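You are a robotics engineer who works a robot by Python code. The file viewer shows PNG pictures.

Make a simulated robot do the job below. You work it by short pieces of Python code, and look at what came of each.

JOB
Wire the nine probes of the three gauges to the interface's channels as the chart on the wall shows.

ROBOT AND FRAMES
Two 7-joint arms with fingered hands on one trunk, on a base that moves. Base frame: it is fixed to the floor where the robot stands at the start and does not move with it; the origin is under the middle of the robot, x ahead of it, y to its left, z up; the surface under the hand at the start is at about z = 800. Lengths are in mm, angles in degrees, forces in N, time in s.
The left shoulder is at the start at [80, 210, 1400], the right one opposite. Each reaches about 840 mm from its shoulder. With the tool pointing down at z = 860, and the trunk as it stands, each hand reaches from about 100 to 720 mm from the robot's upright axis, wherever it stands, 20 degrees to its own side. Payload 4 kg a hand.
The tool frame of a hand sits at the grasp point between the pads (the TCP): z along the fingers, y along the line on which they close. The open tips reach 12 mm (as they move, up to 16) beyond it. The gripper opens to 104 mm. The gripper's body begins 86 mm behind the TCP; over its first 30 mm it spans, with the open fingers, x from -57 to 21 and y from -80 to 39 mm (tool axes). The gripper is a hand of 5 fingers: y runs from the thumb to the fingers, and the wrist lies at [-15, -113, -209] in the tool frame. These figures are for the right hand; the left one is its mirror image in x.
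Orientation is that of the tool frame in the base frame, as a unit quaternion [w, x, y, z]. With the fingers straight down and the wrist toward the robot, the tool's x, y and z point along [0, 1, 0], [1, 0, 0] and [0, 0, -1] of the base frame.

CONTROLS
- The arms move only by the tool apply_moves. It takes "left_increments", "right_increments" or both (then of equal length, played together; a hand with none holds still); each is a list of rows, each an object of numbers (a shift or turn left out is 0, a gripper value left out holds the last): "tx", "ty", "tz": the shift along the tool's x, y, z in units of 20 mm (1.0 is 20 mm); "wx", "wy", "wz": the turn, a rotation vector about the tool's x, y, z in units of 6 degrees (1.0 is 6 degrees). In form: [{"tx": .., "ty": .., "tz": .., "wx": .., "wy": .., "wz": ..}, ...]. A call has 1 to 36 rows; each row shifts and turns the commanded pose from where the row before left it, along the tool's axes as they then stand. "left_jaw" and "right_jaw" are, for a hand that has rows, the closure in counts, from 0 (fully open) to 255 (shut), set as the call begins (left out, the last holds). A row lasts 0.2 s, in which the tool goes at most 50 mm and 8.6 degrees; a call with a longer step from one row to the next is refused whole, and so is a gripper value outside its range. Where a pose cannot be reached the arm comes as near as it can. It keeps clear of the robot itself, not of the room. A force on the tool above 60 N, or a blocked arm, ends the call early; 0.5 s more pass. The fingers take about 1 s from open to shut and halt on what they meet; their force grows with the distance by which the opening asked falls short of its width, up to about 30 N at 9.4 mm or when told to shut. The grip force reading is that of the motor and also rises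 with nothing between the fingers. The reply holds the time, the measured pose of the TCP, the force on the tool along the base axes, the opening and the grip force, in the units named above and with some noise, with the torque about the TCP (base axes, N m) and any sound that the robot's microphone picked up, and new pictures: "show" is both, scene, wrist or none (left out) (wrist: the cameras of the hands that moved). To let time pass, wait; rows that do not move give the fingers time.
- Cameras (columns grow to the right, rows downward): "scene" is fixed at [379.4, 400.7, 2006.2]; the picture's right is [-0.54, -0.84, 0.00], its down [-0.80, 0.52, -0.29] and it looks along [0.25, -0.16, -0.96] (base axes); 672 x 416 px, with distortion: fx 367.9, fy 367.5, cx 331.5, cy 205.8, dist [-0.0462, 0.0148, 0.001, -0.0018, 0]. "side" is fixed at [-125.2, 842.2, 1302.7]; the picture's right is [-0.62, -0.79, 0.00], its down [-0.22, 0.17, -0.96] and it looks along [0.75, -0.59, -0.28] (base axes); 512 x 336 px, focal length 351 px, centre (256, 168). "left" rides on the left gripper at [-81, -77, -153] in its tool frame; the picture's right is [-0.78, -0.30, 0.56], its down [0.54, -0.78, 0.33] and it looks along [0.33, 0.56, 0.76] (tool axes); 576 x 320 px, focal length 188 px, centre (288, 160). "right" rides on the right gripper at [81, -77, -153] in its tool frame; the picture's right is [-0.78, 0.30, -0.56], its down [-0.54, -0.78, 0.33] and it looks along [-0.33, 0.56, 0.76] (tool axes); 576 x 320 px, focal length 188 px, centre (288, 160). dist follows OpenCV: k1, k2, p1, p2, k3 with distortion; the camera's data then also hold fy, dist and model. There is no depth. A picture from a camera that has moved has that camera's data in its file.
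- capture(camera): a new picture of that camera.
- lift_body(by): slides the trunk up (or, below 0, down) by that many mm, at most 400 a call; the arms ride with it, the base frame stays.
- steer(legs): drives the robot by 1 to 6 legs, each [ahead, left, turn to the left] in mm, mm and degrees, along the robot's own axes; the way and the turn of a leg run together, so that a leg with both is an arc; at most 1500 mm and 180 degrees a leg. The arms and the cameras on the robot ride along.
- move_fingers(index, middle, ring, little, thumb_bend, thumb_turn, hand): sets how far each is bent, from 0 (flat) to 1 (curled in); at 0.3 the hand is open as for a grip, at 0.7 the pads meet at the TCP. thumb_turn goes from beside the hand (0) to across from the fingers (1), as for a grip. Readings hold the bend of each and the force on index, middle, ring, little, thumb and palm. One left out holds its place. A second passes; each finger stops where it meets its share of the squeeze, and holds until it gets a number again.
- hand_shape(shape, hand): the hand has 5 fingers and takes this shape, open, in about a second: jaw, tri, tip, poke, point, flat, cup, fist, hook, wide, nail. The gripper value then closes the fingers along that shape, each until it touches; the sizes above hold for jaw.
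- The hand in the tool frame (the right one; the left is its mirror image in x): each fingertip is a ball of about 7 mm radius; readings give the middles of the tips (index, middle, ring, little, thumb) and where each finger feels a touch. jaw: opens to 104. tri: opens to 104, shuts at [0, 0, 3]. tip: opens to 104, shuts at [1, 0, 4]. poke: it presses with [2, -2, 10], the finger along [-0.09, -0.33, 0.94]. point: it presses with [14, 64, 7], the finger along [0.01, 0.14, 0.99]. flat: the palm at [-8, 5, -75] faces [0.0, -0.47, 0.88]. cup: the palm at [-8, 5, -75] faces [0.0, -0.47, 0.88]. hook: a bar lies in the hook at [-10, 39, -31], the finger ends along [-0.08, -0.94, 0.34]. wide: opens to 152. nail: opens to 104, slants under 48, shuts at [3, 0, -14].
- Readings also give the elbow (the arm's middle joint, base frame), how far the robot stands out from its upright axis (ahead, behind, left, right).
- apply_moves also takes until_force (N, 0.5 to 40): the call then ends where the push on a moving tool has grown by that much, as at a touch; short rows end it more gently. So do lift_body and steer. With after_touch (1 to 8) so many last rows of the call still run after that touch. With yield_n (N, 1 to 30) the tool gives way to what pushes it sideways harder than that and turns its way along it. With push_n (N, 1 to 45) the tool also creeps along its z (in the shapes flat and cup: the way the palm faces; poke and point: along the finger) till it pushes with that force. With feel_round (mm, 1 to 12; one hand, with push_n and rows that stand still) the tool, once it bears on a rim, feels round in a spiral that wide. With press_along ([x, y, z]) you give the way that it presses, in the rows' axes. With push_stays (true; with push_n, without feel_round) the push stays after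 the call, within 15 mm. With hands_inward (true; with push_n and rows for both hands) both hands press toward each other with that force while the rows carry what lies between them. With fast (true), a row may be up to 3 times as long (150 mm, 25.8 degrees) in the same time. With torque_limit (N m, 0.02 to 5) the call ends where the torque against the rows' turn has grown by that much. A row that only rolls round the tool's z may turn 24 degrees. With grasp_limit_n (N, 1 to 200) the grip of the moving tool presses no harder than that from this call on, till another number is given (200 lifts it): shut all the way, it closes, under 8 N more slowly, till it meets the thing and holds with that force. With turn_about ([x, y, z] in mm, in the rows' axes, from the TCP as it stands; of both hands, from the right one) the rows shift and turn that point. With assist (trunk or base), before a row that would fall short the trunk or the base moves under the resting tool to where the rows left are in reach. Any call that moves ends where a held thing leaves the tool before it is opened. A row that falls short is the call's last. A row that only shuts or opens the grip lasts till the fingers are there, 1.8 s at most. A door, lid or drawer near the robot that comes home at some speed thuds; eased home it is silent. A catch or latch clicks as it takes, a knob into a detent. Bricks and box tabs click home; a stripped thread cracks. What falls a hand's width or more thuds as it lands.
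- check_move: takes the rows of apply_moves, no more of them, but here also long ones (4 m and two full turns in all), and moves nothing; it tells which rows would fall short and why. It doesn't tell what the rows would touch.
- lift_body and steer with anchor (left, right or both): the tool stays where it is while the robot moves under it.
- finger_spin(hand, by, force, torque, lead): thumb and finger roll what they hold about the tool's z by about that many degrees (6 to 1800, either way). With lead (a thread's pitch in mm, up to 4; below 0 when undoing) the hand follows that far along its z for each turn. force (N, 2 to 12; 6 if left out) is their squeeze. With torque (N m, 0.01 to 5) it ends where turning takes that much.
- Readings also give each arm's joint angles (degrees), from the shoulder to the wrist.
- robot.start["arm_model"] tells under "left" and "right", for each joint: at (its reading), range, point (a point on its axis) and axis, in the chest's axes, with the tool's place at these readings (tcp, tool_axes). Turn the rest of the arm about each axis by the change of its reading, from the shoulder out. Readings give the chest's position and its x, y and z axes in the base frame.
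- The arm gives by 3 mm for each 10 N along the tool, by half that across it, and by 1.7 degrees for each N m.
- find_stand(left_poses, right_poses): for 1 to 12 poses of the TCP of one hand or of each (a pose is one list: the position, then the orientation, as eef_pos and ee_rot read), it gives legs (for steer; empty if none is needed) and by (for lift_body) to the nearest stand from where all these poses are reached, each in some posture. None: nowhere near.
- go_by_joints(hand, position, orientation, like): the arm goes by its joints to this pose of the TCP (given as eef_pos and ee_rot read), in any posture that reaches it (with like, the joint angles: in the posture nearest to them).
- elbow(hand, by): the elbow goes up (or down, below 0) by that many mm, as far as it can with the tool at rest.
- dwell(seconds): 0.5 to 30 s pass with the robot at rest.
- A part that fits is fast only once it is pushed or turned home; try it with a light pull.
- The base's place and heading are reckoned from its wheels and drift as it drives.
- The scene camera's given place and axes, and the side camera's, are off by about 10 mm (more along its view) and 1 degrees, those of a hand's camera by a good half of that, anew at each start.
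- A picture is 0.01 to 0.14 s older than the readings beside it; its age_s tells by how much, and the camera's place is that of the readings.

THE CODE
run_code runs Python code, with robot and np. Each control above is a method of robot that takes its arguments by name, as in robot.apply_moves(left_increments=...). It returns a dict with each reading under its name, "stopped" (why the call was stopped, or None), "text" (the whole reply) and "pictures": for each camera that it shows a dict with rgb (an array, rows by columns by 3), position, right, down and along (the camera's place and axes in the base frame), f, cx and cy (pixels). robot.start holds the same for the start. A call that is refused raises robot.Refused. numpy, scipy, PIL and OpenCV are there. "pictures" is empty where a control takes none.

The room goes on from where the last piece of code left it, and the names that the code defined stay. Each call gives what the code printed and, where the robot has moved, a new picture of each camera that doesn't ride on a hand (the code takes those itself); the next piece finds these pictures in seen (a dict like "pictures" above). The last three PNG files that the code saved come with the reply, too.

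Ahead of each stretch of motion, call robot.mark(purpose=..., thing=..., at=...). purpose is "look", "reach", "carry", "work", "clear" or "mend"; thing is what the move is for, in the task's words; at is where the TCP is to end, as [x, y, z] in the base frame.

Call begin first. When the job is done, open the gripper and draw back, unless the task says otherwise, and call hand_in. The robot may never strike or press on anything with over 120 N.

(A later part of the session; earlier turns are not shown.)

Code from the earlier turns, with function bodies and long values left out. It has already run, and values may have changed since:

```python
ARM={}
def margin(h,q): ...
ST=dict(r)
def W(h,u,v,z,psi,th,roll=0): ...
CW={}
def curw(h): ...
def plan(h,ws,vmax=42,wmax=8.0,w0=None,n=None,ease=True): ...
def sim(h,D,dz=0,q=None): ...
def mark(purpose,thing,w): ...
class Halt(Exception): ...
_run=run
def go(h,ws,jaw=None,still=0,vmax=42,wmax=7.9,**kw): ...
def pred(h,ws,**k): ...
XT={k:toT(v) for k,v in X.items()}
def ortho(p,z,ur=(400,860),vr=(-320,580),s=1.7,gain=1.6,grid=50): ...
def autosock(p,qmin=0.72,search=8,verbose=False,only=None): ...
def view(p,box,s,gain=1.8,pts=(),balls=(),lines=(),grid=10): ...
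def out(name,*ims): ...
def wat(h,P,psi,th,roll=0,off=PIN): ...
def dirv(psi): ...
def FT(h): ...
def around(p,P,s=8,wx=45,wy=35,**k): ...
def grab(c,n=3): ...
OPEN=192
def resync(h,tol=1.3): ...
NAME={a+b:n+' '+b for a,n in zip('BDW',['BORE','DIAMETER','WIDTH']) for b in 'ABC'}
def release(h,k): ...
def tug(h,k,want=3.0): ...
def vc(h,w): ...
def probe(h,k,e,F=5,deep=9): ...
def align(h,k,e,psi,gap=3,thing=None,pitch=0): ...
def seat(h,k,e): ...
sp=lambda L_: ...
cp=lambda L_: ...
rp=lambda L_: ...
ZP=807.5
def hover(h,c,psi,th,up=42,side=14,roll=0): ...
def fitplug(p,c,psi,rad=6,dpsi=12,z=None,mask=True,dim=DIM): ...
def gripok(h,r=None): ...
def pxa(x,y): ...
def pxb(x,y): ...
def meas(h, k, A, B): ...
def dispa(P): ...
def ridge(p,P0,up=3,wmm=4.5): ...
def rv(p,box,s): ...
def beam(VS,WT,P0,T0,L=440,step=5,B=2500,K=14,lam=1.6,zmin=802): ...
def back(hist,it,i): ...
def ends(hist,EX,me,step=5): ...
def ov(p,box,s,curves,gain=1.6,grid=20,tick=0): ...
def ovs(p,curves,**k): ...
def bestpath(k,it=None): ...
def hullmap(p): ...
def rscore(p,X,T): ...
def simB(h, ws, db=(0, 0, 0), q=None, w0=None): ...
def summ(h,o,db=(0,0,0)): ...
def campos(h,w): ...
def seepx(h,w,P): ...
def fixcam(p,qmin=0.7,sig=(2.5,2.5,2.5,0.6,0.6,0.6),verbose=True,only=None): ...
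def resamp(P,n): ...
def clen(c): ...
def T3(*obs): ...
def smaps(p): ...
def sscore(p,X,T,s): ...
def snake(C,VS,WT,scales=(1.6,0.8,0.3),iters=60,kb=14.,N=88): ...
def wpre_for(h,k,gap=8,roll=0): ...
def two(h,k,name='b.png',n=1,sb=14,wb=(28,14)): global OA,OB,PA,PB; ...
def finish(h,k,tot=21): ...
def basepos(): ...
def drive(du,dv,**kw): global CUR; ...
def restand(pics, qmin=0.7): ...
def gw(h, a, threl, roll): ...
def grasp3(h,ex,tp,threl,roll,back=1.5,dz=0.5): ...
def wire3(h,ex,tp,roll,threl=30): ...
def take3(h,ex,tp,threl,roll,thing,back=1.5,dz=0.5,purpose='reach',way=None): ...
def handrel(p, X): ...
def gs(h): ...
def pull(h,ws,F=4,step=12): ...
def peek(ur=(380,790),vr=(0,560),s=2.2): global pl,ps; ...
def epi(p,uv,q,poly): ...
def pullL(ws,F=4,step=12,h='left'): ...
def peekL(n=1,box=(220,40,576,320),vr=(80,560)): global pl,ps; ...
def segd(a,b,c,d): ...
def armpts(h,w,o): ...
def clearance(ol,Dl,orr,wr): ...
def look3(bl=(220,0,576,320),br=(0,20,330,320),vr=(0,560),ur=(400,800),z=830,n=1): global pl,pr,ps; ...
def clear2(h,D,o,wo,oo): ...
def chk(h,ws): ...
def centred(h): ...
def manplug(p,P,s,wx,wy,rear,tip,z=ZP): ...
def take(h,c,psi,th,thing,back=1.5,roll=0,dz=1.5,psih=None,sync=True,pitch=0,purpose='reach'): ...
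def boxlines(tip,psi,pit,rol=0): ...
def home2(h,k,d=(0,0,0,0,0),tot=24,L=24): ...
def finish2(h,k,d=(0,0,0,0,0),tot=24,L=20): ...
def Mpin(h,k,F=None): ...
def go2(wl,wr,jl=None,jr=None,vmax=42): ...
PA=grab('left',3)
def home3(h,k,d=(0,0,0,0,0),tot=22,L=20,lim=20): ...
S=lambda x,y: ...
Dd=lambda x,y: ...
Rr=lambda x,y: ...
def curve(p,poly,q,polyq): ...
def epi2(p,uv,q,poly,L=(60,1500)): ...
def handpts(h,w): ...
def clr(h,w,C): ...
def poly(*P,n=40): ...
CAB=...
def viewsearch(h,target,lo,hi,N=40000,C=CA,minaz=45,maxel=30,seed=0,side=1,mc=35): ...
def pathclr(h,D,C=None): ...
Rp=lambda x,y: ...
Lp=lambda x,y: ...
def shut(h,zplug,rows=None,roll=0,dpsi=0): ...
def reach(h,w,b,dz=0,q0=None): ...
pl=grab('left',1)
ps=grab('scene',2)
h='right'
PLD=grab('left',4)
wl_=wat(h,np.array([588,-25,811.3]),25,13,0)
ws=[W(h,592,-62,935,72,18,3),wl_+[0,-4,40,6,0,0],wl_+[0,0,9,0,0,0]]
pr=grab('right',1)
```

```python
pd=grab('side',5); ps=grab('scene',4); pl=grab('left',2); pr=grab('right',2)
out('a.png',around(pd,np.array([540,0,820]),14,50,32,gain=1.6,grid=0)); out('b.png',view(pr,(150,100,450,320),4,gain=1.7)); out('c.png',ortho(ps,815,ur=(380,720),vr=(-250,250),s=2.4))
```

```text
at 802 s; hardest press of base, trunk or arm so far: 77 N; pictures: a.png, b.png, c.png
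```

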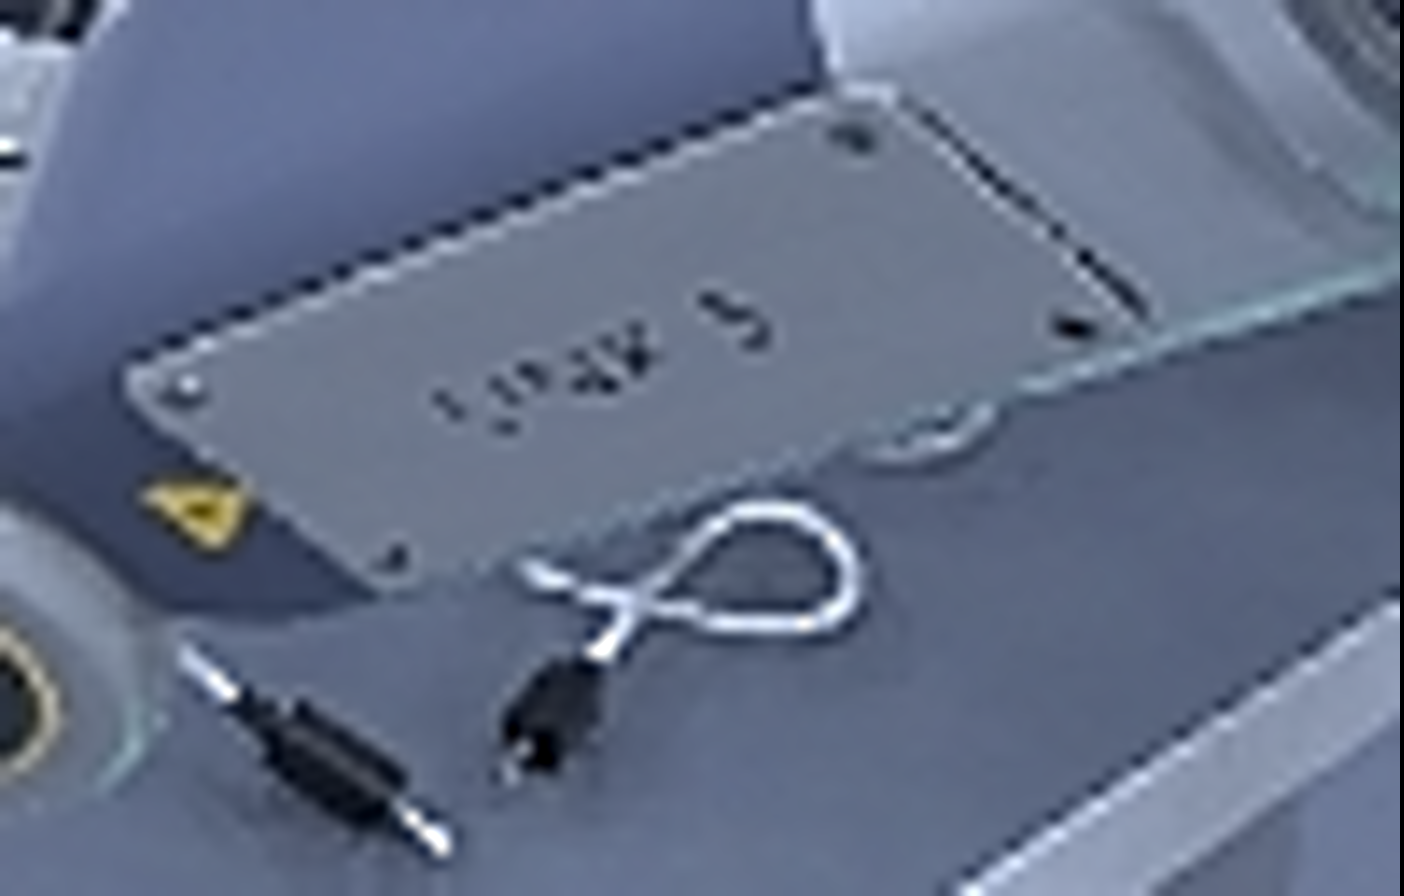

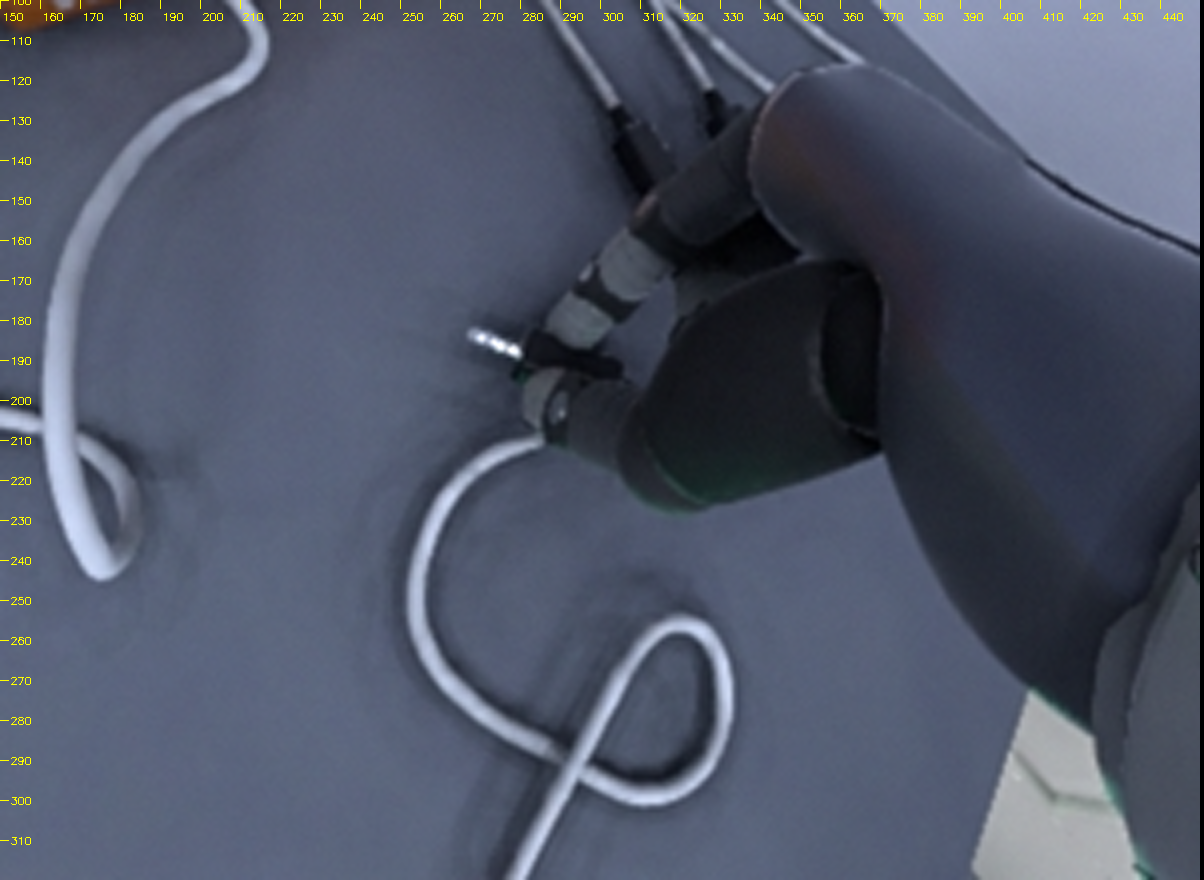

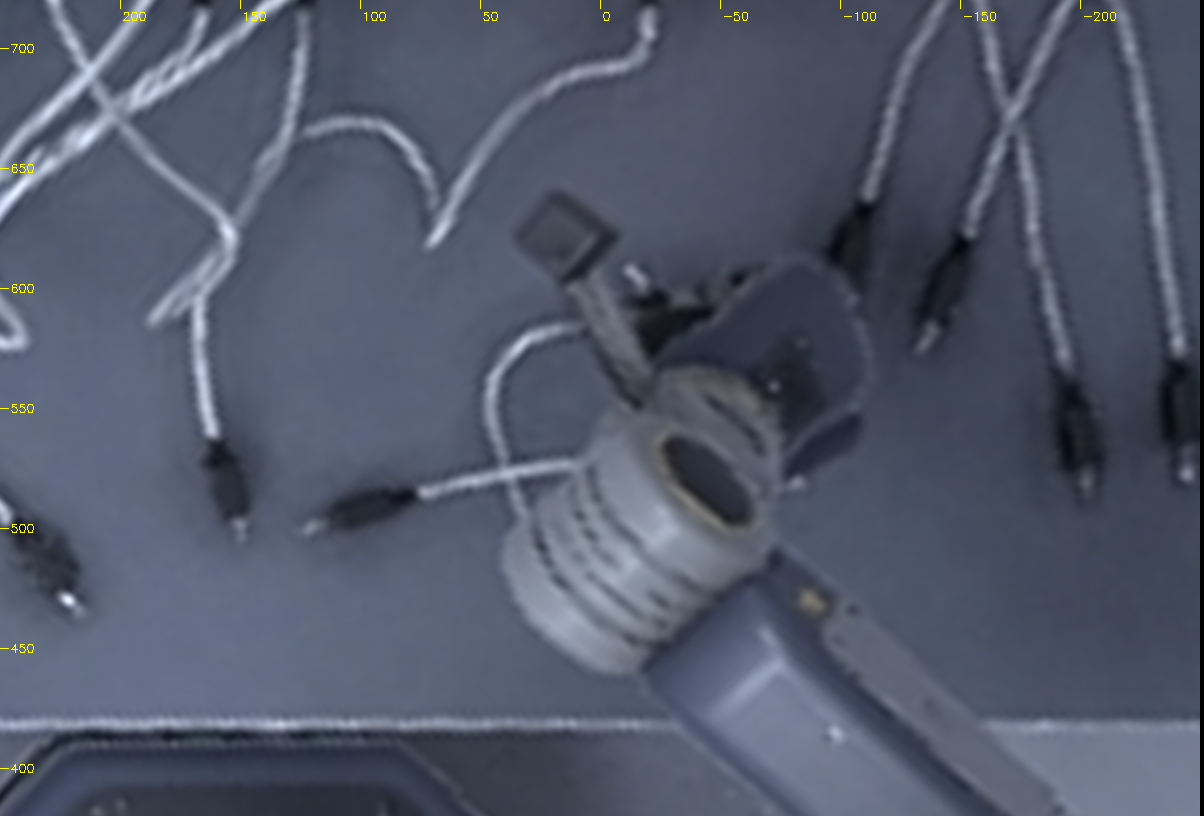

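```python
wl_=wat(h,np.array([622,-22,811.0]),22,13,0); mark('carry',"free lead for DIAMETER C onto the table",wl_)
w0=CW[h].copy()
D=np.array([w0+(wl_-w0)*np.array([a,a,b,a,a,a]) for a,b in [(0.35,0.05),(0.75,0.3),(0.97,0.65),(1,0.88),(1,1)]])
r=_run(h,D,until_force=3); print(ST['right_touch'])
pr=grab('right',1); c0,ps0=manplug(pr,wl_[:3],10,45,35,(0,0),(1,1)) if False else (None,None)
out('a.png',around(pr,wl_[:3],10,55,40,gain=2.0,grid=0))
```

```text
right w [620.6 -22.  816.   21.9  12.8   0. ] dcmd [-0.6  0.3  1.4 -0.1 -0.2  0. ] F [ 0.1  0.4 -0.4] wid 5.3 gf 20.4 q [-14  18 -33  66 -28 -87 121] elb [ 312 -155 1040] cz 1329.1
[[1.4, 4.8, 4.5], None, None, None, [-0.1, -8.1, 3.1]]
at 805 s; hardest press of base, trunk or arm so far: 77 N; pictures: scene, side, a.png
```

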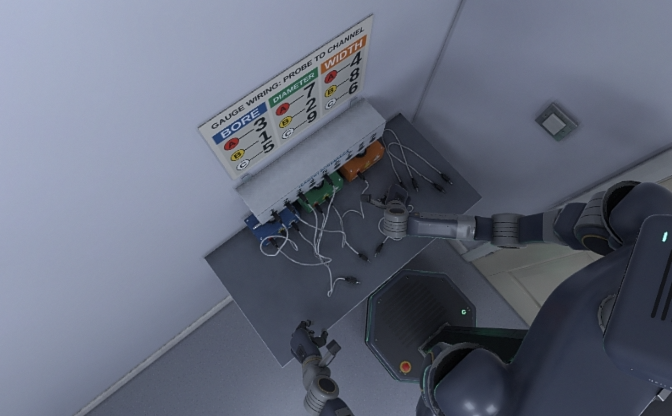

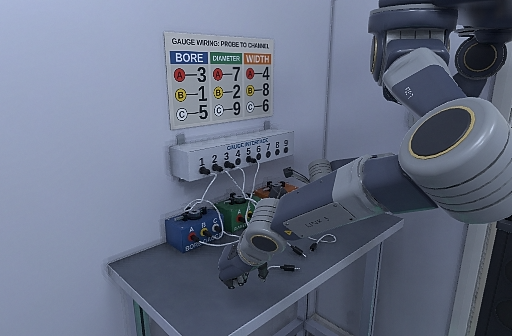

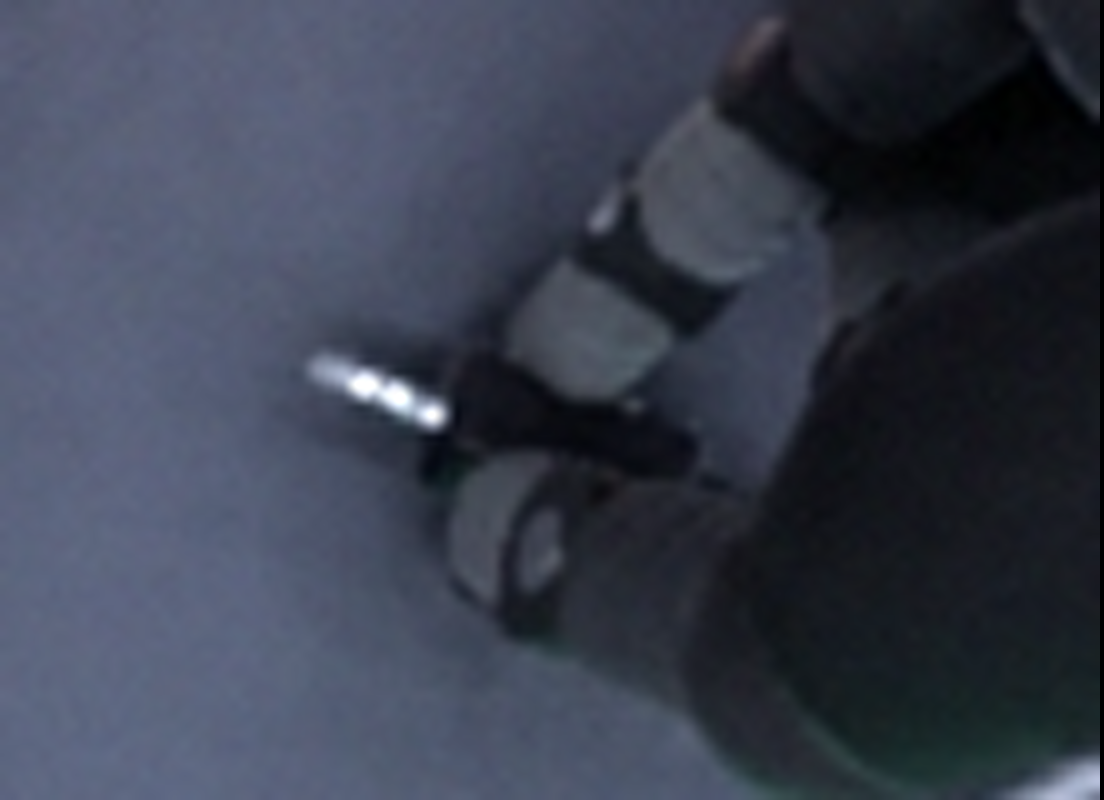

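```python
cA=np.array([618,-23.5,ZP]); wg,wh=hover(h,cA,22,35,up=20,side=5)
mark('reach',"free lead for DIAMETER C, tilted grip",wg)
w0=CW[h].copy(); D=np.array([w0,w0+[0,0,3,0,2,0]]+[w0+(wh-w0)*s for s in (0.4,0.72,1)])
r=_run(h,D,jaw=OPEN)
p=grab('right',2); out('a.png',around(p,cA,12,45,32,gain=2.0,grid=0))
```

```text
right w [610.9 -19.  832.5  21.9  35.   -0.2] dcmd [-1.4  1.4 -0.  -0.1 -0.  -0.2] F [-0.3 -0.1 -0.5] wid 27.2 gf 0.0 q [-10   3 -35  77 -48 -72 138] elb [ 233 -175 1029] cz 1330.1
at 809 s; hardest press of base, trunk or arm so far: 77 N; pictures: scene, side, a.png
```

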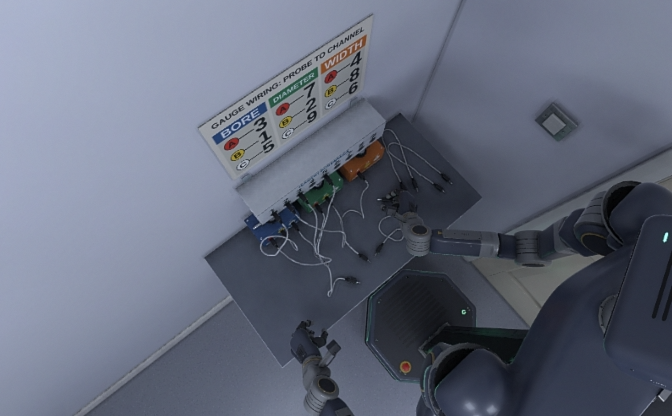

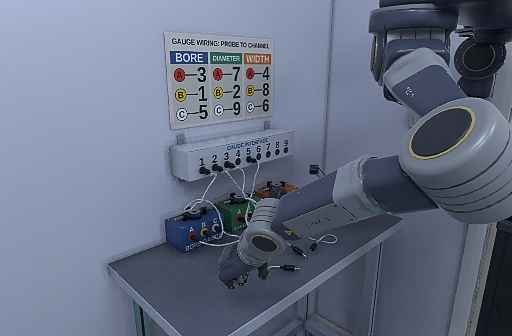

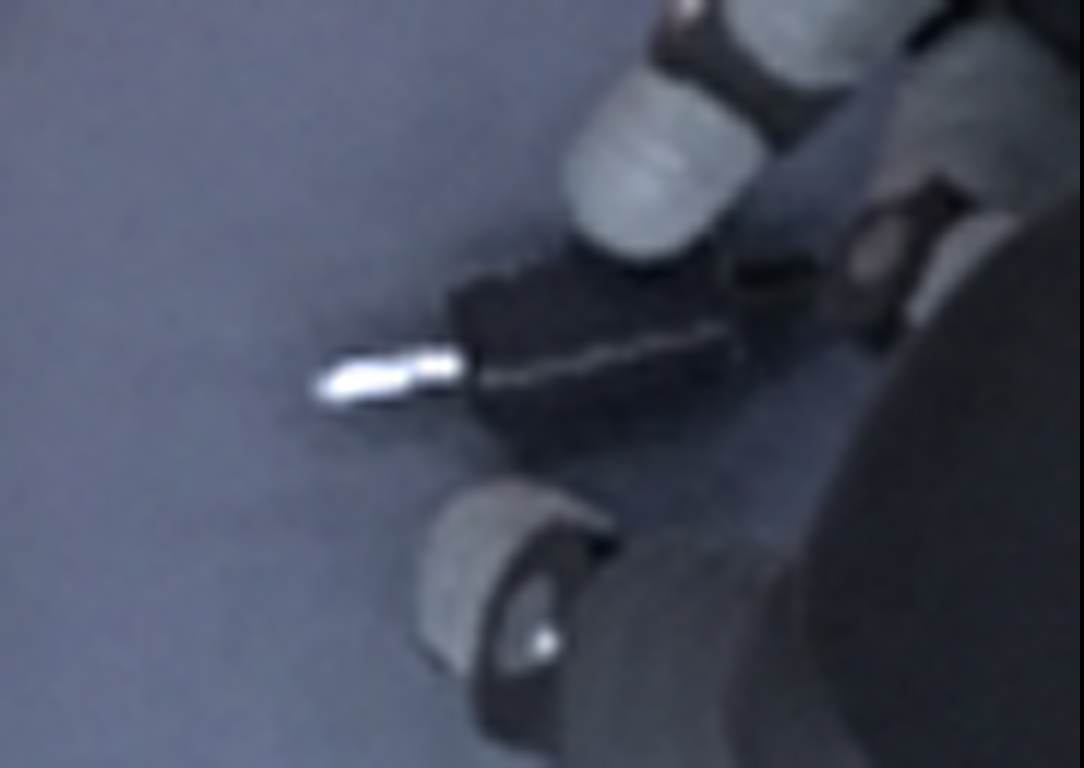

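```python
c,psi=manplug(p,cA,12,45,32,(815,290),(314,390))
print(seepx('left',curw('left'),c))
out('a.png',around(p,cA,12,45,32,gain=2.6,grid=0,lines=boxlines(c+dirv(psi)*27.5,psi,0)))
```

```text
manual [618.5 -30.7 807.5] 52.1 len 50.4
[562. 108. 304.]
at 809 s; hardest press of base, trunk or arm so far: 77 N; pictures: a.png
```

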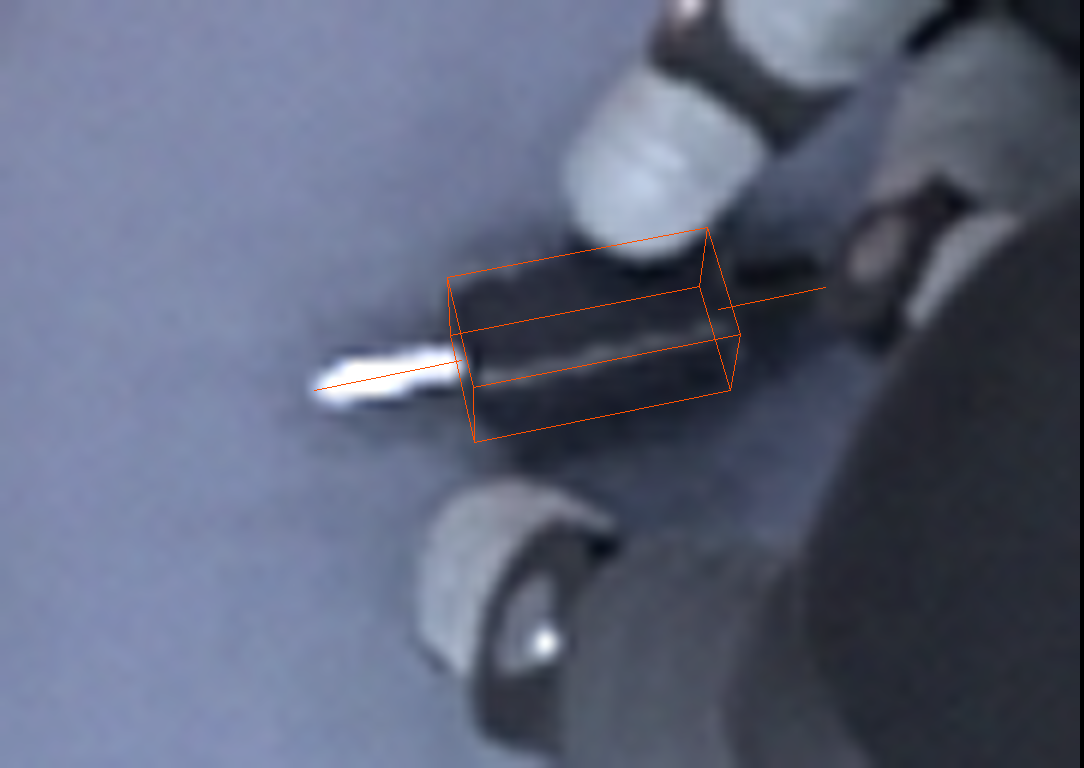

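```python
take(h,c,psi,35,"free lead's plug for DIAMETER C")
wp=wpre_for(h,'DC',10,27); w0=CW[h].copy(); print(wp)
ws=[w0+[3,5,40,-8,0,2],W(h,650,40,880,15,35,16),wp+[-22,-6,6,2,0,-1],wp]
o=pred(h,ws); chk(h,ws)
D=plan(h,ws); print([a[0] for a in pathclr(h,D)]); print(pathclr(h,[wp,wp+[25,0,0,0,0,0]]),campos(h,wp+[25,0,0,0,0,0])[0])
```

```text
right w [616.6 -34.5 812.2  52.2  34.9   0.1] dcmd [ 0.3 -1.   0.2  0.1 -0.1  0.1] F [ 0.1 -0.6  1. ] wid 27.2 gf 0.1 q [ -1  -8 -18  83 -33 -31  90] elb [ 173 -169 1034] cz 1330.1
grip 8.3 [7.9, 0.0, 0.0, 0.0, 8.5, 0.1] [[1.0, 6.1, 4.5], None, None, None, [0.9, -7.5, 2.3]] [-0.6  0.2  0.5]
{'th': 34.94572883543201, 'dz': 2.14311890361148, 'roll': 0, 'dpsi': 0.0} [617.4 -31.9 809.6]
pinch middle [ 0.9 -0.7  3.4]
[707.2  84.3 846.5  -0.   34.9  27. ]
 pred right n 9 q [-31.4  32.1 -13.1  50.3 -23.5 -72.6 158. ] err 0.0 minmargin 14 elb [ 354.2  -91.3 1066. ] elb vmin -174 elb zmin 1030 wrist [ 575.1  111.4 1043.2]
9 every row is in reach
[165, 156, 138, 119, 101, 85, 67, 44, 32]
[(32, 0, 18, [710.0, 128.0, 1031.0]), (27, 1, 18, [710.0, 128.0, 1031.0])] [ 710.9   74.9 1034.5]
at 813 s; hardest press of base, trunk or arm so far: 77 N; pictures: scene, side
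```

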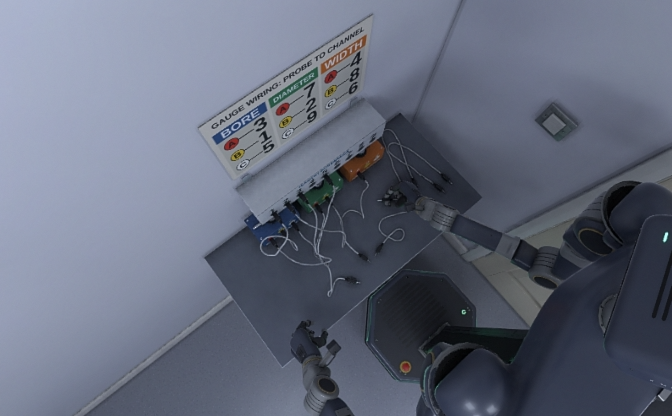

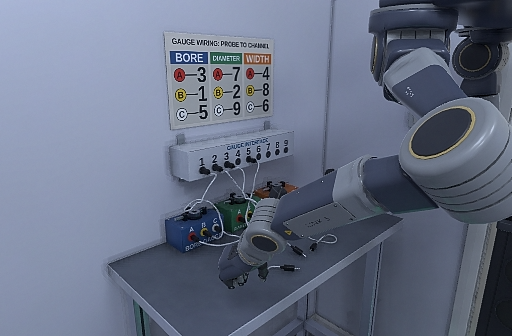

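```python
ws=[w0+[0,3,48,-8,0,2],W(h,655,42,892,15,35,16),wp+[-10,-5,14,2,0,-1],wp]
mark('carry',"free lead's plug to DIAMETER C",wp)
go(h,ws); print(gripok(h),ST['right_touch'],ST['right_finger forces'])
two(h,'DC')
```

```text
right w [707.5  82.9 848.5  -0.1  35.2  27.2] dcmd [ 0.4 -1.4  2.  -0.1  0.2  0.2] F [-0.1  0.3 -0.7] wid 9.3 gf 9.0 q [-24  33 -28  52 -16 -74 162] elb [ 372 -112 1067] cz 1328.9
True [[0.5, 6.1, 3.6], None, None, None, [0.7, -6.4, 1.8]] [16.9, 0.0, 0.0, 0.0, 16.8, 0.0]
model hole A [155. 134.] B [1117.   90.] touch [0.5, 6.1, 3.6] [0.7, -6.4, 1.8]
at 816 s; hardest press of base, trunk or arm so far: 77 N; pictures: scene, side, b.png
```

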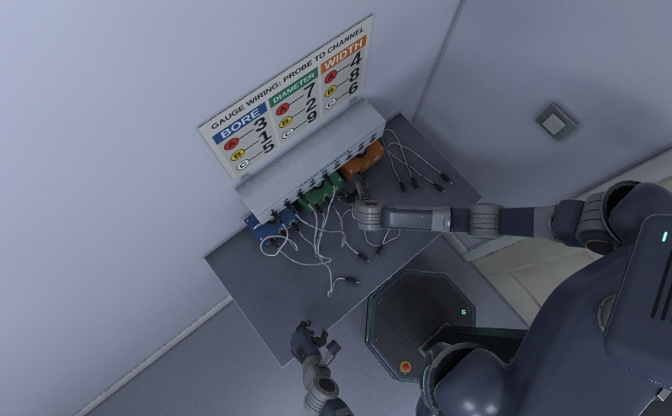

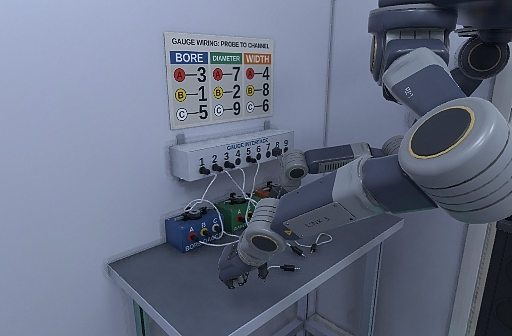

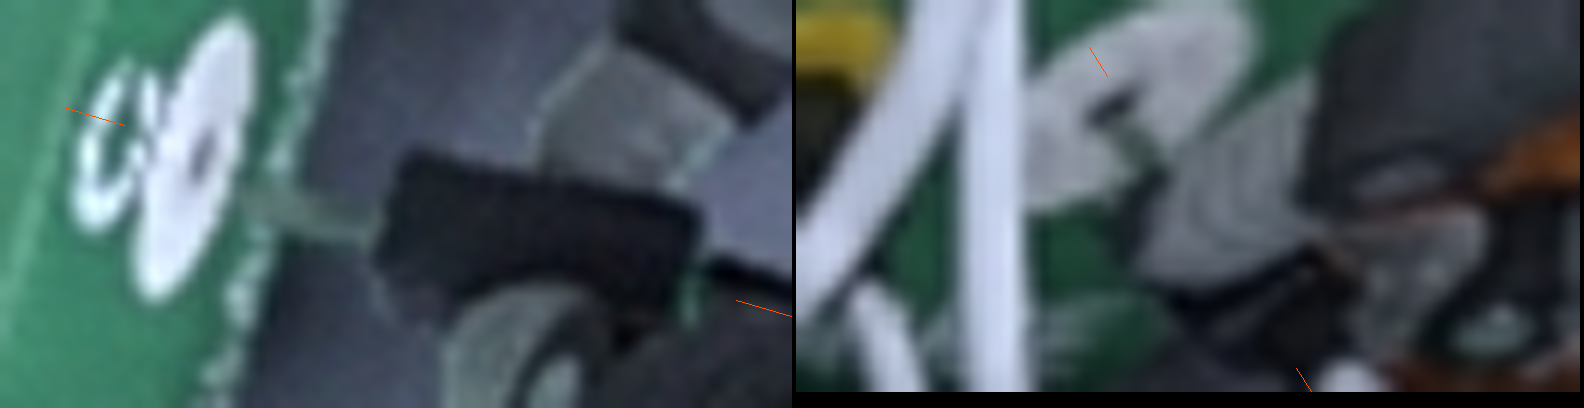

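```python
e,psi,pit=meas(h,'DC',[(200,158),(238,198),(790,288)],[(1113,108),(1117,130),(1335,372)])
print(PA['nz'] if 'nz' in PA else None, autosock(PA,verbose=True,search=10).keys())
```

```text
tip [-5.4  2.   1.5] res [ 0.5 -0.2 -0.3 -0.2] psi 6.6 pitch -1.0
right 
None dict_keys([])
at 816 s; hardest press of base, trunk or arm so far: 77 N; pictures: none, as the robot has not moved
```

```python
print(ARM['right']['rng'])
align(h,'DC',e,4.5,2.5,pitch=-1); two(h,'DC')
```

```text
[[-107.  107.]
 [ -66.  124.]
 [-147.  147.]
 [   2.  147.]
 [-164.  164.]
 [-115.  115.]
 [-172.  172.]]
right w [710.9  83.6 845.1  -4.6  35.9  27.2] dcmd [ 1.3 -1.7  0.6 -0.1 -0.1  0.2] F [-0.2 -0.7  0.2] wid 10.0 gf 8.8 q [-26  35 -27  48 -17 -75 168] elb [ 375 -103 1075] cz 1328.9
model hole A [145. 154.] B [1118.   90.] touch [0.5, 4.8, 4.0] [1.7, -7.4, 2.6]
at 817 s; hardest press of base, trunk or arm so far: 77 N; pictures: scene, side, b.png
```

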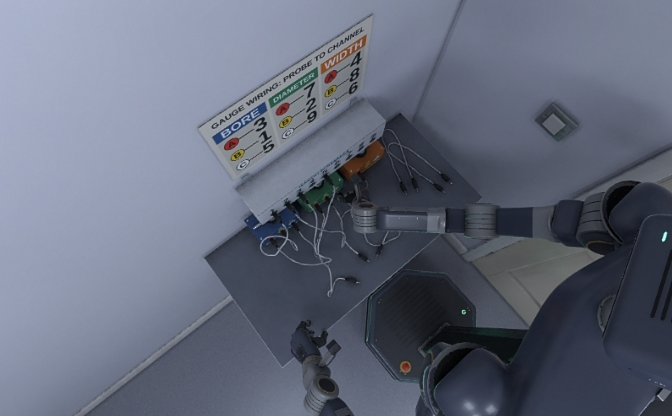

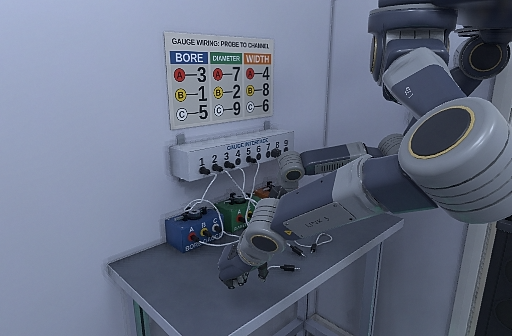

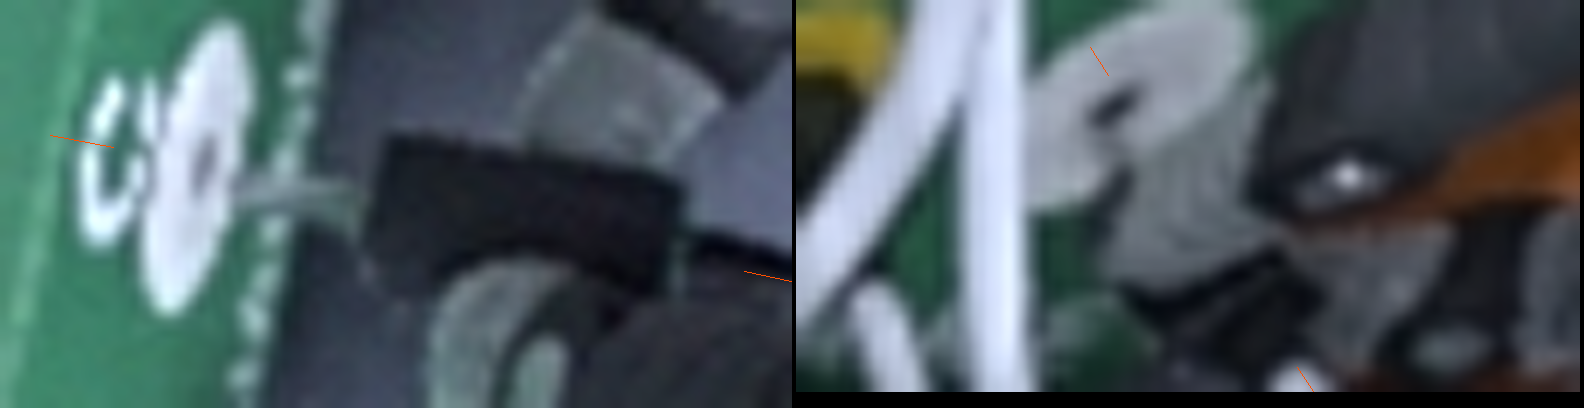

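```python
PB=grab('left',6); P=XT['DC']+[-8,0,0]
a1=around(PB,P,26,15,13,gain=2.0,grid=0); PB0=dict(PB); PB0['rgb']=PLD['rgb']; a0=around(PB0,P,26,15,13,gain=2.0,grid=0)
out('a.png',a1,a0)
```

```text
at 817 s; hardest press of base, trunk or arm so far: 77 N; pictures: a.png
```

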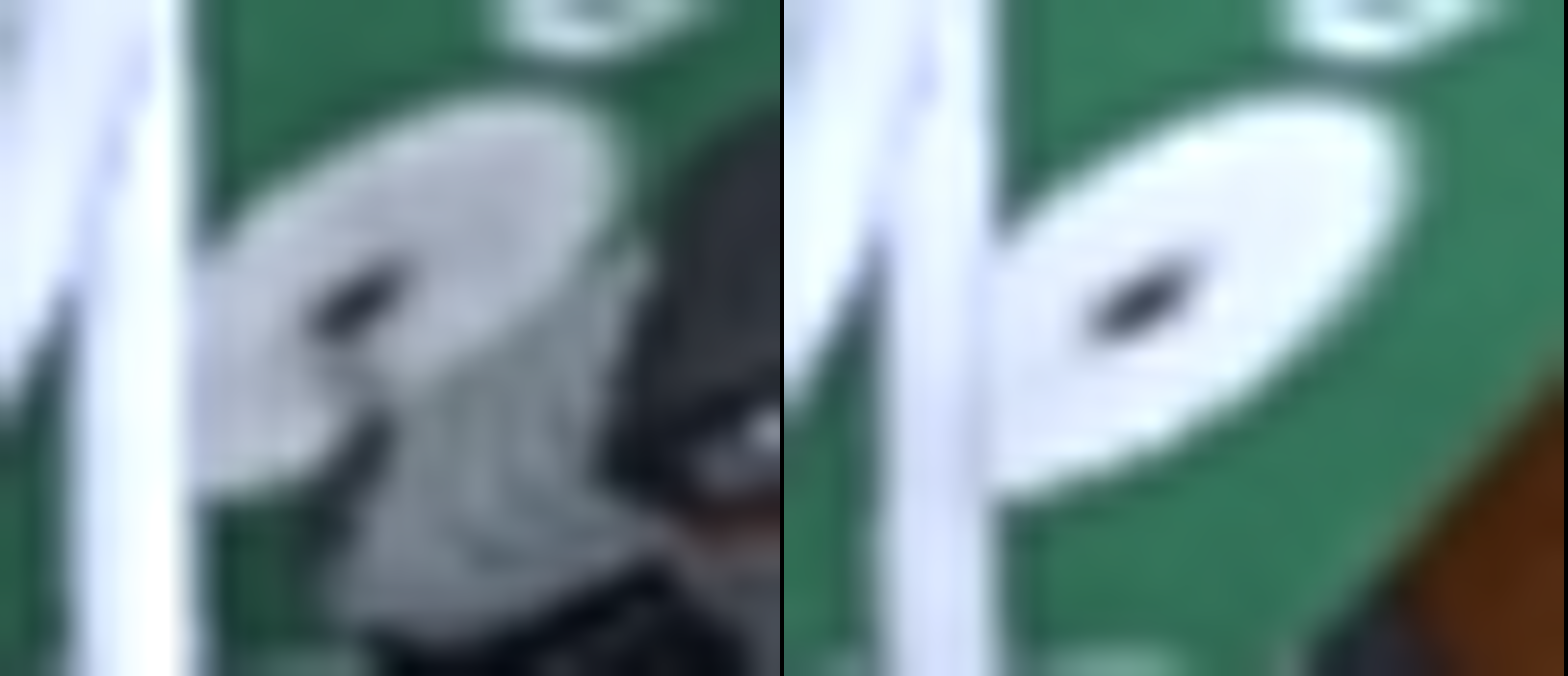

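```python
e,psi,pit=meas(h,'DC',[(200,170),(226,190),(790,262)],[(1113,108),(1105,131),(1325,385)])
```

```text
tip [-2.6  1.2 -1.1] res [ 0.2 -0.1 -0.1 -0.1] psi 3.7 pitch -2.2
at 817 s; hardest press of base, trunk or arm so far: 77 N; pictures: none, as the robot has not moved
```

```python
dep,r=probe(h,'DC',np.array([-2.6,1.2,-0.9]),5)
print(ST['right_touch'],Mpin(h,'DC'))
two(h,'DC')
```

```text
right w [721.4  82.4 845.2  -4.7  35.9  27.1] dcmd [ 0.1 -1.7 -0.2 -0.2 -0.1  0.1] F [-4.3 -1.4  1.1] wid 9.1 gf 19.8 q [-26  37 -27  45 -16 -74 167] elb [ 381  -96 1079] cz 1328.9
probe: tip depth 7.1 free 19.7
[[0.8, 5.8, 4.1], None, None, None, [0.3, -7.2, 2.0]] [ 47. -14. -23.]
model hole A [137. 160.] B [1116.   90.] touch [0.8, 5.8, 4.1] [0.3, -7.2, 2.0]
at 819 s; hardest press of base, trunk or arm so far: 77 N; pictures: scene, side, b.png
```

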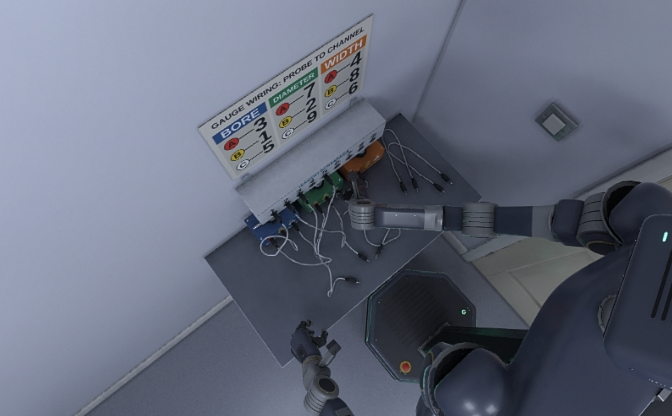

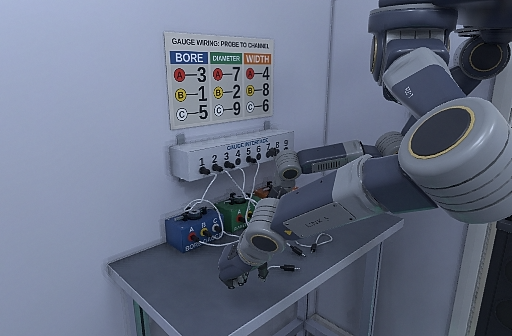

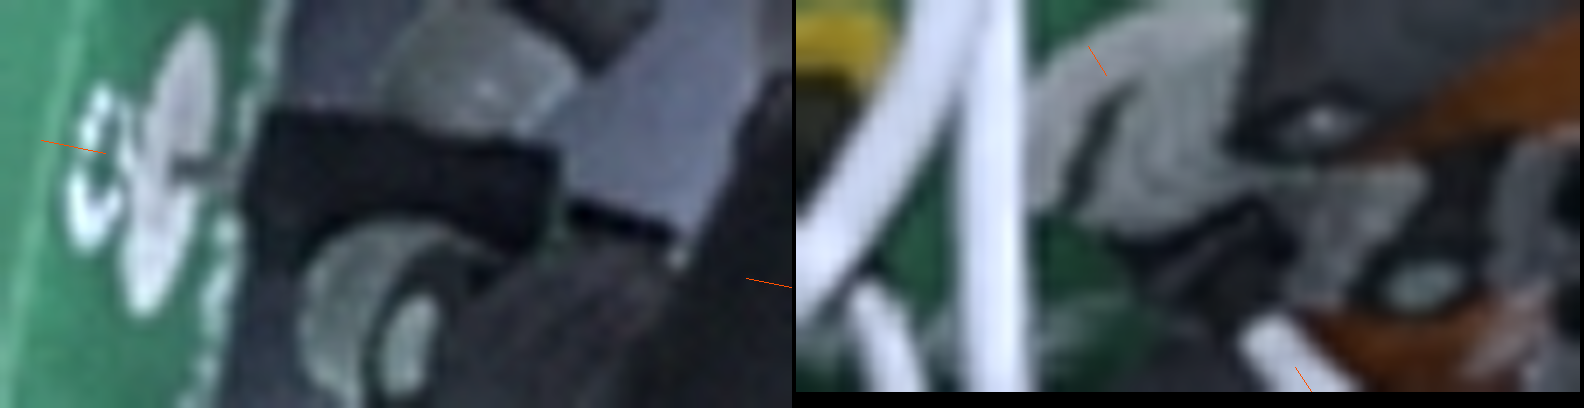

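```python
def fin3(h,k,d=(0,0,0,0,0),tot=22,L=15,lim=20):
    if not home3(h,k,d,tot,L,lim): two(h,k); raise Halt('no snap')
    tug(h,k); p=grab(h,1); release(h,k); return around(p,XT[k]+[-14,0,0],8,34,24,gain=2.4,grid=0)
out('a.png',fin3(h,'DC',(-0.4,0.3,0,0,0)))
```

```text
> heard: snap
right w [729.4  82.8 845.   -4.6  35.5  27. ] dcmd [-5.3 -0.9 -0.7 -0.1 -0.4  0. ] F [-13.8   0.2   2. ] wid 9.8 gf 19.8 q [-26  39 -26  42 -16 -73 167] elb [ 390  -94 1085] cz 1328.6
home: pinch at -15.4 F [-13.8   0.2   2. ] [[1.2, 5.8, 3.2], None, None, None, [0.2, -6.5, 2.3]] [-14.  39. -37.]
right w [726.7  84.1 847.2  -4.4  36.   27.3] dcmd [1.8 0.4 1.5 0.1 0.  0.3] F [-0.   0.5 -0.7] wid 8.5 gf 11.9 q [-26  38 -26  44 -16 -73 167] elb [ 386  -97 1080] cz 1329.8
tug 9.9 F -0.0 moved -2.8
Traceback (most recent call last):
  File "code296", line 4, in <module>
    out('a.png',fin3(h,'DC',(-0.4,0.3,0,0,0)))
                ~~~~^^^^^^^^^^^^^^^^^^^^^^^^^
  File "code296", line 3, in fin3
    tug(h,k); p=grab(h,1); release(h,k); return around(p,XT[k]+[-14,0,0],8,34,24,gain=2.4,grid=0)
    ~~~^^^^^
  File "code42", line 7, in tug
    if F[0]<1.2: raise Halt('pull gave no force')
                 ^^^^^^^^^^^^^^^^^^^^^^^^^^^^^^^^
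Halt: pull gave no force
at 822 s; hardest press of base, trunk or arm so far: 77 N; pictures: scene, side
```

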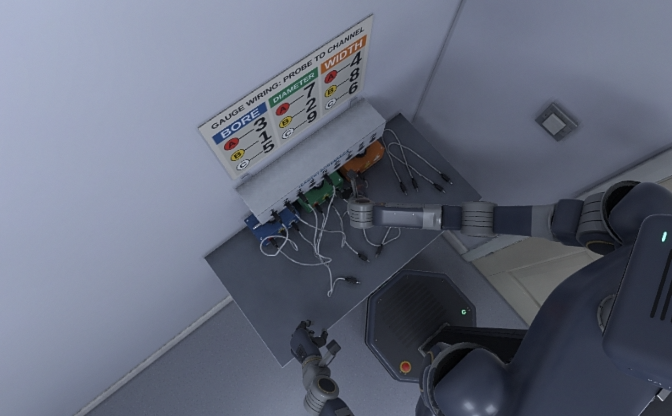

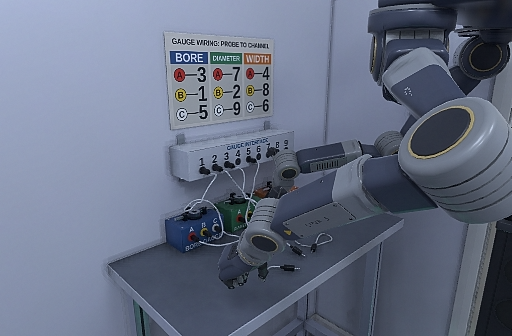

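```python
p0=grab(h,1); print(ST['right_touch'],ST['right_finger forces'])
m0=curw(h); r=_run(h,np.array([CW[h]-[2.2,0,0,0,0,0]]),still=2,check=False); print(FT(h),curw(h)-m0)
p=grab(h,1); P=XT['DC']+[-18,0,0]
out('a.png',around(p0,P,10,36,24,gain=2.4,grid=0),around(p,P,10,36,24,gain=2.4,grid=0))
```

```text
[[0.6, 4.6, 2.9], None, None, None, [2.6, -8.2, 3.4]] [8.1, 0.1, 0.0, 0.0, 8.1, 0.0]
right w [726.2  84.2 847.2  -4.3  36.1  27.1] dcmd [3.5 0.5 1.5 0.2 0.1 0.1] F [ 2.7  2.7 -1.1] wid 7.9 gf 20.1 q [-26  37 -26  44 -16 -74 167] elb [ 384  -97 1077] cz 1329.5
[ 2.7  2.7 -1.1] [-0.5  0.2  0.   0.1  0.1 -0.2]
at 823 s; hardest press of base, trunk or arm so far: 77 N; pictures: scene, side, a.png
```

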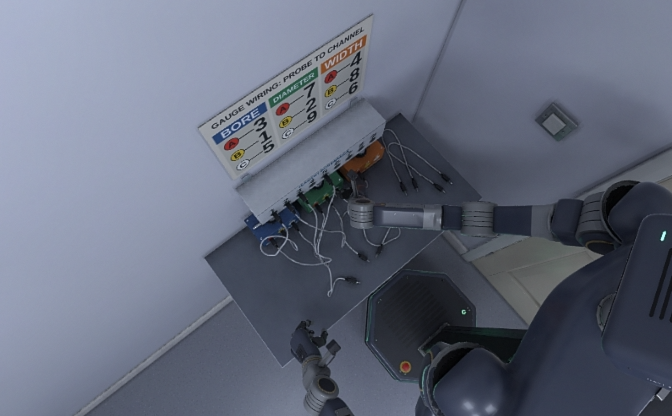

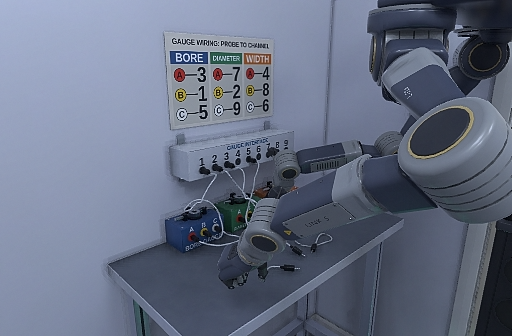

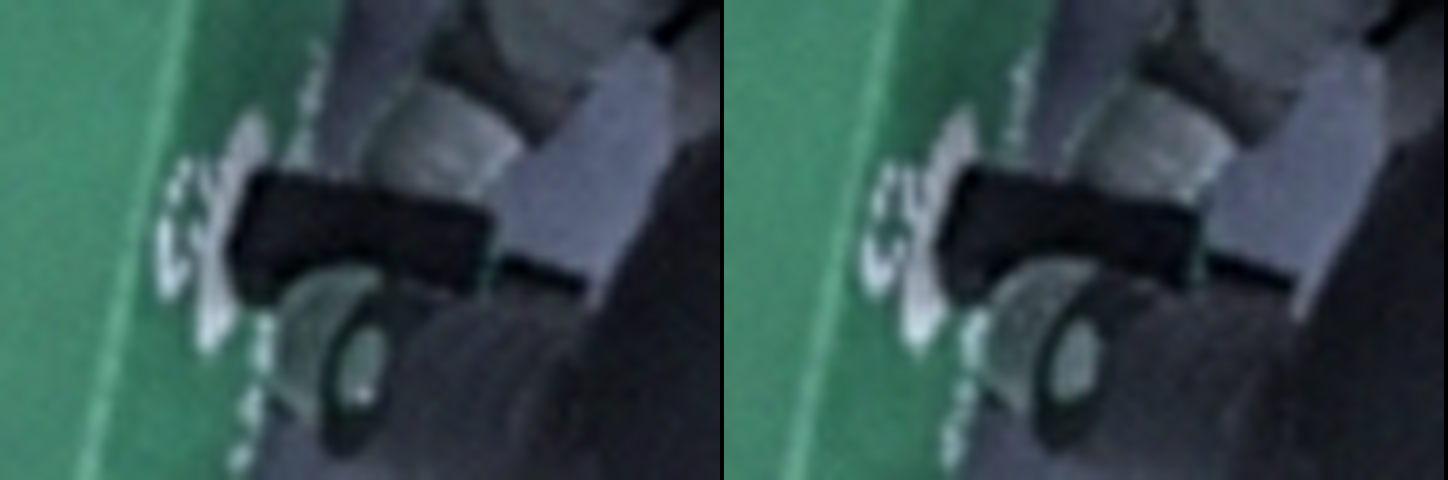

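```python
release(h,'DC')
def tug(h,k,want=3.0):
    w0=CW[h].copy(); m0=curw(h); mark('work','light pull on the plug in '+NAME[k],w0)
    d=float(np.clip((w0[0]-m0[0])+0.2*abs(FT(h)[0])+3.6,3,13))
    D=[w0-[d*.65,0,0,0,0,0],w0-[d,0,0,0,0,0]]
    r=_run(h,np.array(D),still=2,check=False); F=FT(h); mv=curw(h)[0]-m0[0]
    print('tug',round(d,1),'F',round(F[0],1),'moved',round(mv,1))
    if F[0]<1.2: raise Halt('pull gave no force')
CAB['L3']=poly((710,170,843),(660,175,830),(620,260,840),(570,270,890),(520,300,870),(492,315,839),(515,270,830),(504,243,808))
CAB['M3']=poly((710,260,1031),(696,259,1027),(681,252,1010),(663,237,978),(647,219,944),(637,198,912),(630,174,884),(620,165,863),(600,170,836),(580,190,850),(620,160,855),(710,128,843))
CA=np.vstack(list(CAB.values()))
wR=W('right',730,-52,847,0,35,20); PR_,rR=handpts('right',wR)
vs=viewsearch('left',(XT['WB']+XT['WC'])/2,[440,60,850,-150,0,-30],[640,260,1000,-40,60,30],N=60000,minaz=45,mc=30)
k=0
for z,w,az,el in vs[:400]:
    P_,r_=handpts('left',w); dm=(np.linalg.norm(P_[:,None]-PR_[None],axis=2)-r_[:,None]-rR[None]).min()
    a,b=seepx('left',w,XT['WB']),seepx('left',w,XT['WC'])
    if dm<45 or max(a[0],b[0])>545 or min(a[1],b[1])<30: continue
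    o=sim('left',plan('left',[w],n=8))
    if max(a_[1] for a_ in o)<1 and margin('left',o[-1][0]).min()>8:
        print(np.round(w),z,round(az),round(el),round(dm),np.round(campos('left',w)[0]),a,b,summ('left',o)); k+=1
        if k>11: break
```

```text
released 26.8 [-0.5 -0.2  0.3] None
[445. 211. 863. -53.  39. -27.] 303.0 45 25 220 [ 433.  242. 1049.] [507.  79. 302.] [527.  90. 305.] q[-18, -37, 19, 112, 32, -48, 47] err0 m29/8 elb[39, 306, 1099]
[451. 258. 895. -58.  33. -28.] 306.0 50 28 244 [ 455.  279. 1084.] [519.  65. 304.] [542.  73. 307.] q[-32, -34, 40, 115, 39, -65, 42] err0 m32/8 elb[66, 338, 1088]
[463. 237. 873. -51.  40. -20.] 319.0 46 25 233 [ 430.  255. 1059.] [506. 113. 318.] [528. 124. 319.] q[-13, -37, 19, 113, 32, -43, 42] err0 m29/8 elb[34, 292, 1100]
[466. 212. 893. -53.  38. -26.] 324.0 47 29 210 [ 452.  238. 1081.] [486.  99. 322.] [507. 109. 325.] q[-22, -34, 22, 117, 28, -55, 53] err0 m30/8 elb[54, 315, 1089]
[463. 257. 886. -64.  34. -15.] 325.0 46 27 239 [ 429.  260. 1073.] [491.  65. 325.] [515.  69. 325.] q[-24, -36, 31, 114, 39, -50, 28] err0 m30/8 elb[48, 321, 1096]
[440. 253. 879. -52.  39. -24.] 327.0 47 25 259 [ 420.  278. 1066.] [514. 102. 325.] [534. 112. 328.] q[-15, -39, 25, 114, 39, -49, 38] err0 m27/8 elb[26, 297, 1108]
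[461. 226. 893. -59.  39. -29.] 336.0 49 28 229 [ 456.  263. 1079.] [477.  81. 334.] [495.  90. 339.] q[-30, -34, 34, 113, 41, -59, 44] err0 m32/8 elb[65, 334, 1088]
[474. 231. 900. -61.  36. -17.] 343.0 46 29 219 [ 441.  242. 1086.] [468.  87. 342.] [490.  93. 343.] q[-24, -34, 27, 116, 33, -51, 38] err0 m31/8 elb[54, 320, 1091]
[477. 250. 913. -50.  39. -29.] 347.0 52 29 241 [ 468.  286. 1099.] [491. 128. 345.] [508. 138. 349.] q[-29, -32, 38, 117, 38, -62, 52] err0 m30/8 elb[68, 328, 1084]
[522. 149. 869. -60.  51. -21.] 349.0 45 28 162 [ 475.  201. 1046.] [417. 120. 345.] [434. 129. 353.] q[-27, -26, 17, 103, 33, -35, 49] err0 m40/7 elb[89, 315, 1068]
[471. 202. 900. -66.  41. -29.] 349.0 49 30 207 [ 468.  244. 1085.] [442.  68. 345.] [460.  75. 353.] q[-38, -31, 38, 112, 43, -61, 42] err0 m35/8 elb[86, 347, 1079]
[459. 227. 882. -71.  41. -20.] 361.0 46 26 235 [ 431.  258. 1067.] [441.  59. 358.] [460.  63. 364.] q[-30, -35, 34, 110, 50, -52, 23] err0 m31/8 elb[58, 337, 1093]
at 825 s; hardest press of base, trunk or arm so far: 77 N; pictures: scene, side
```

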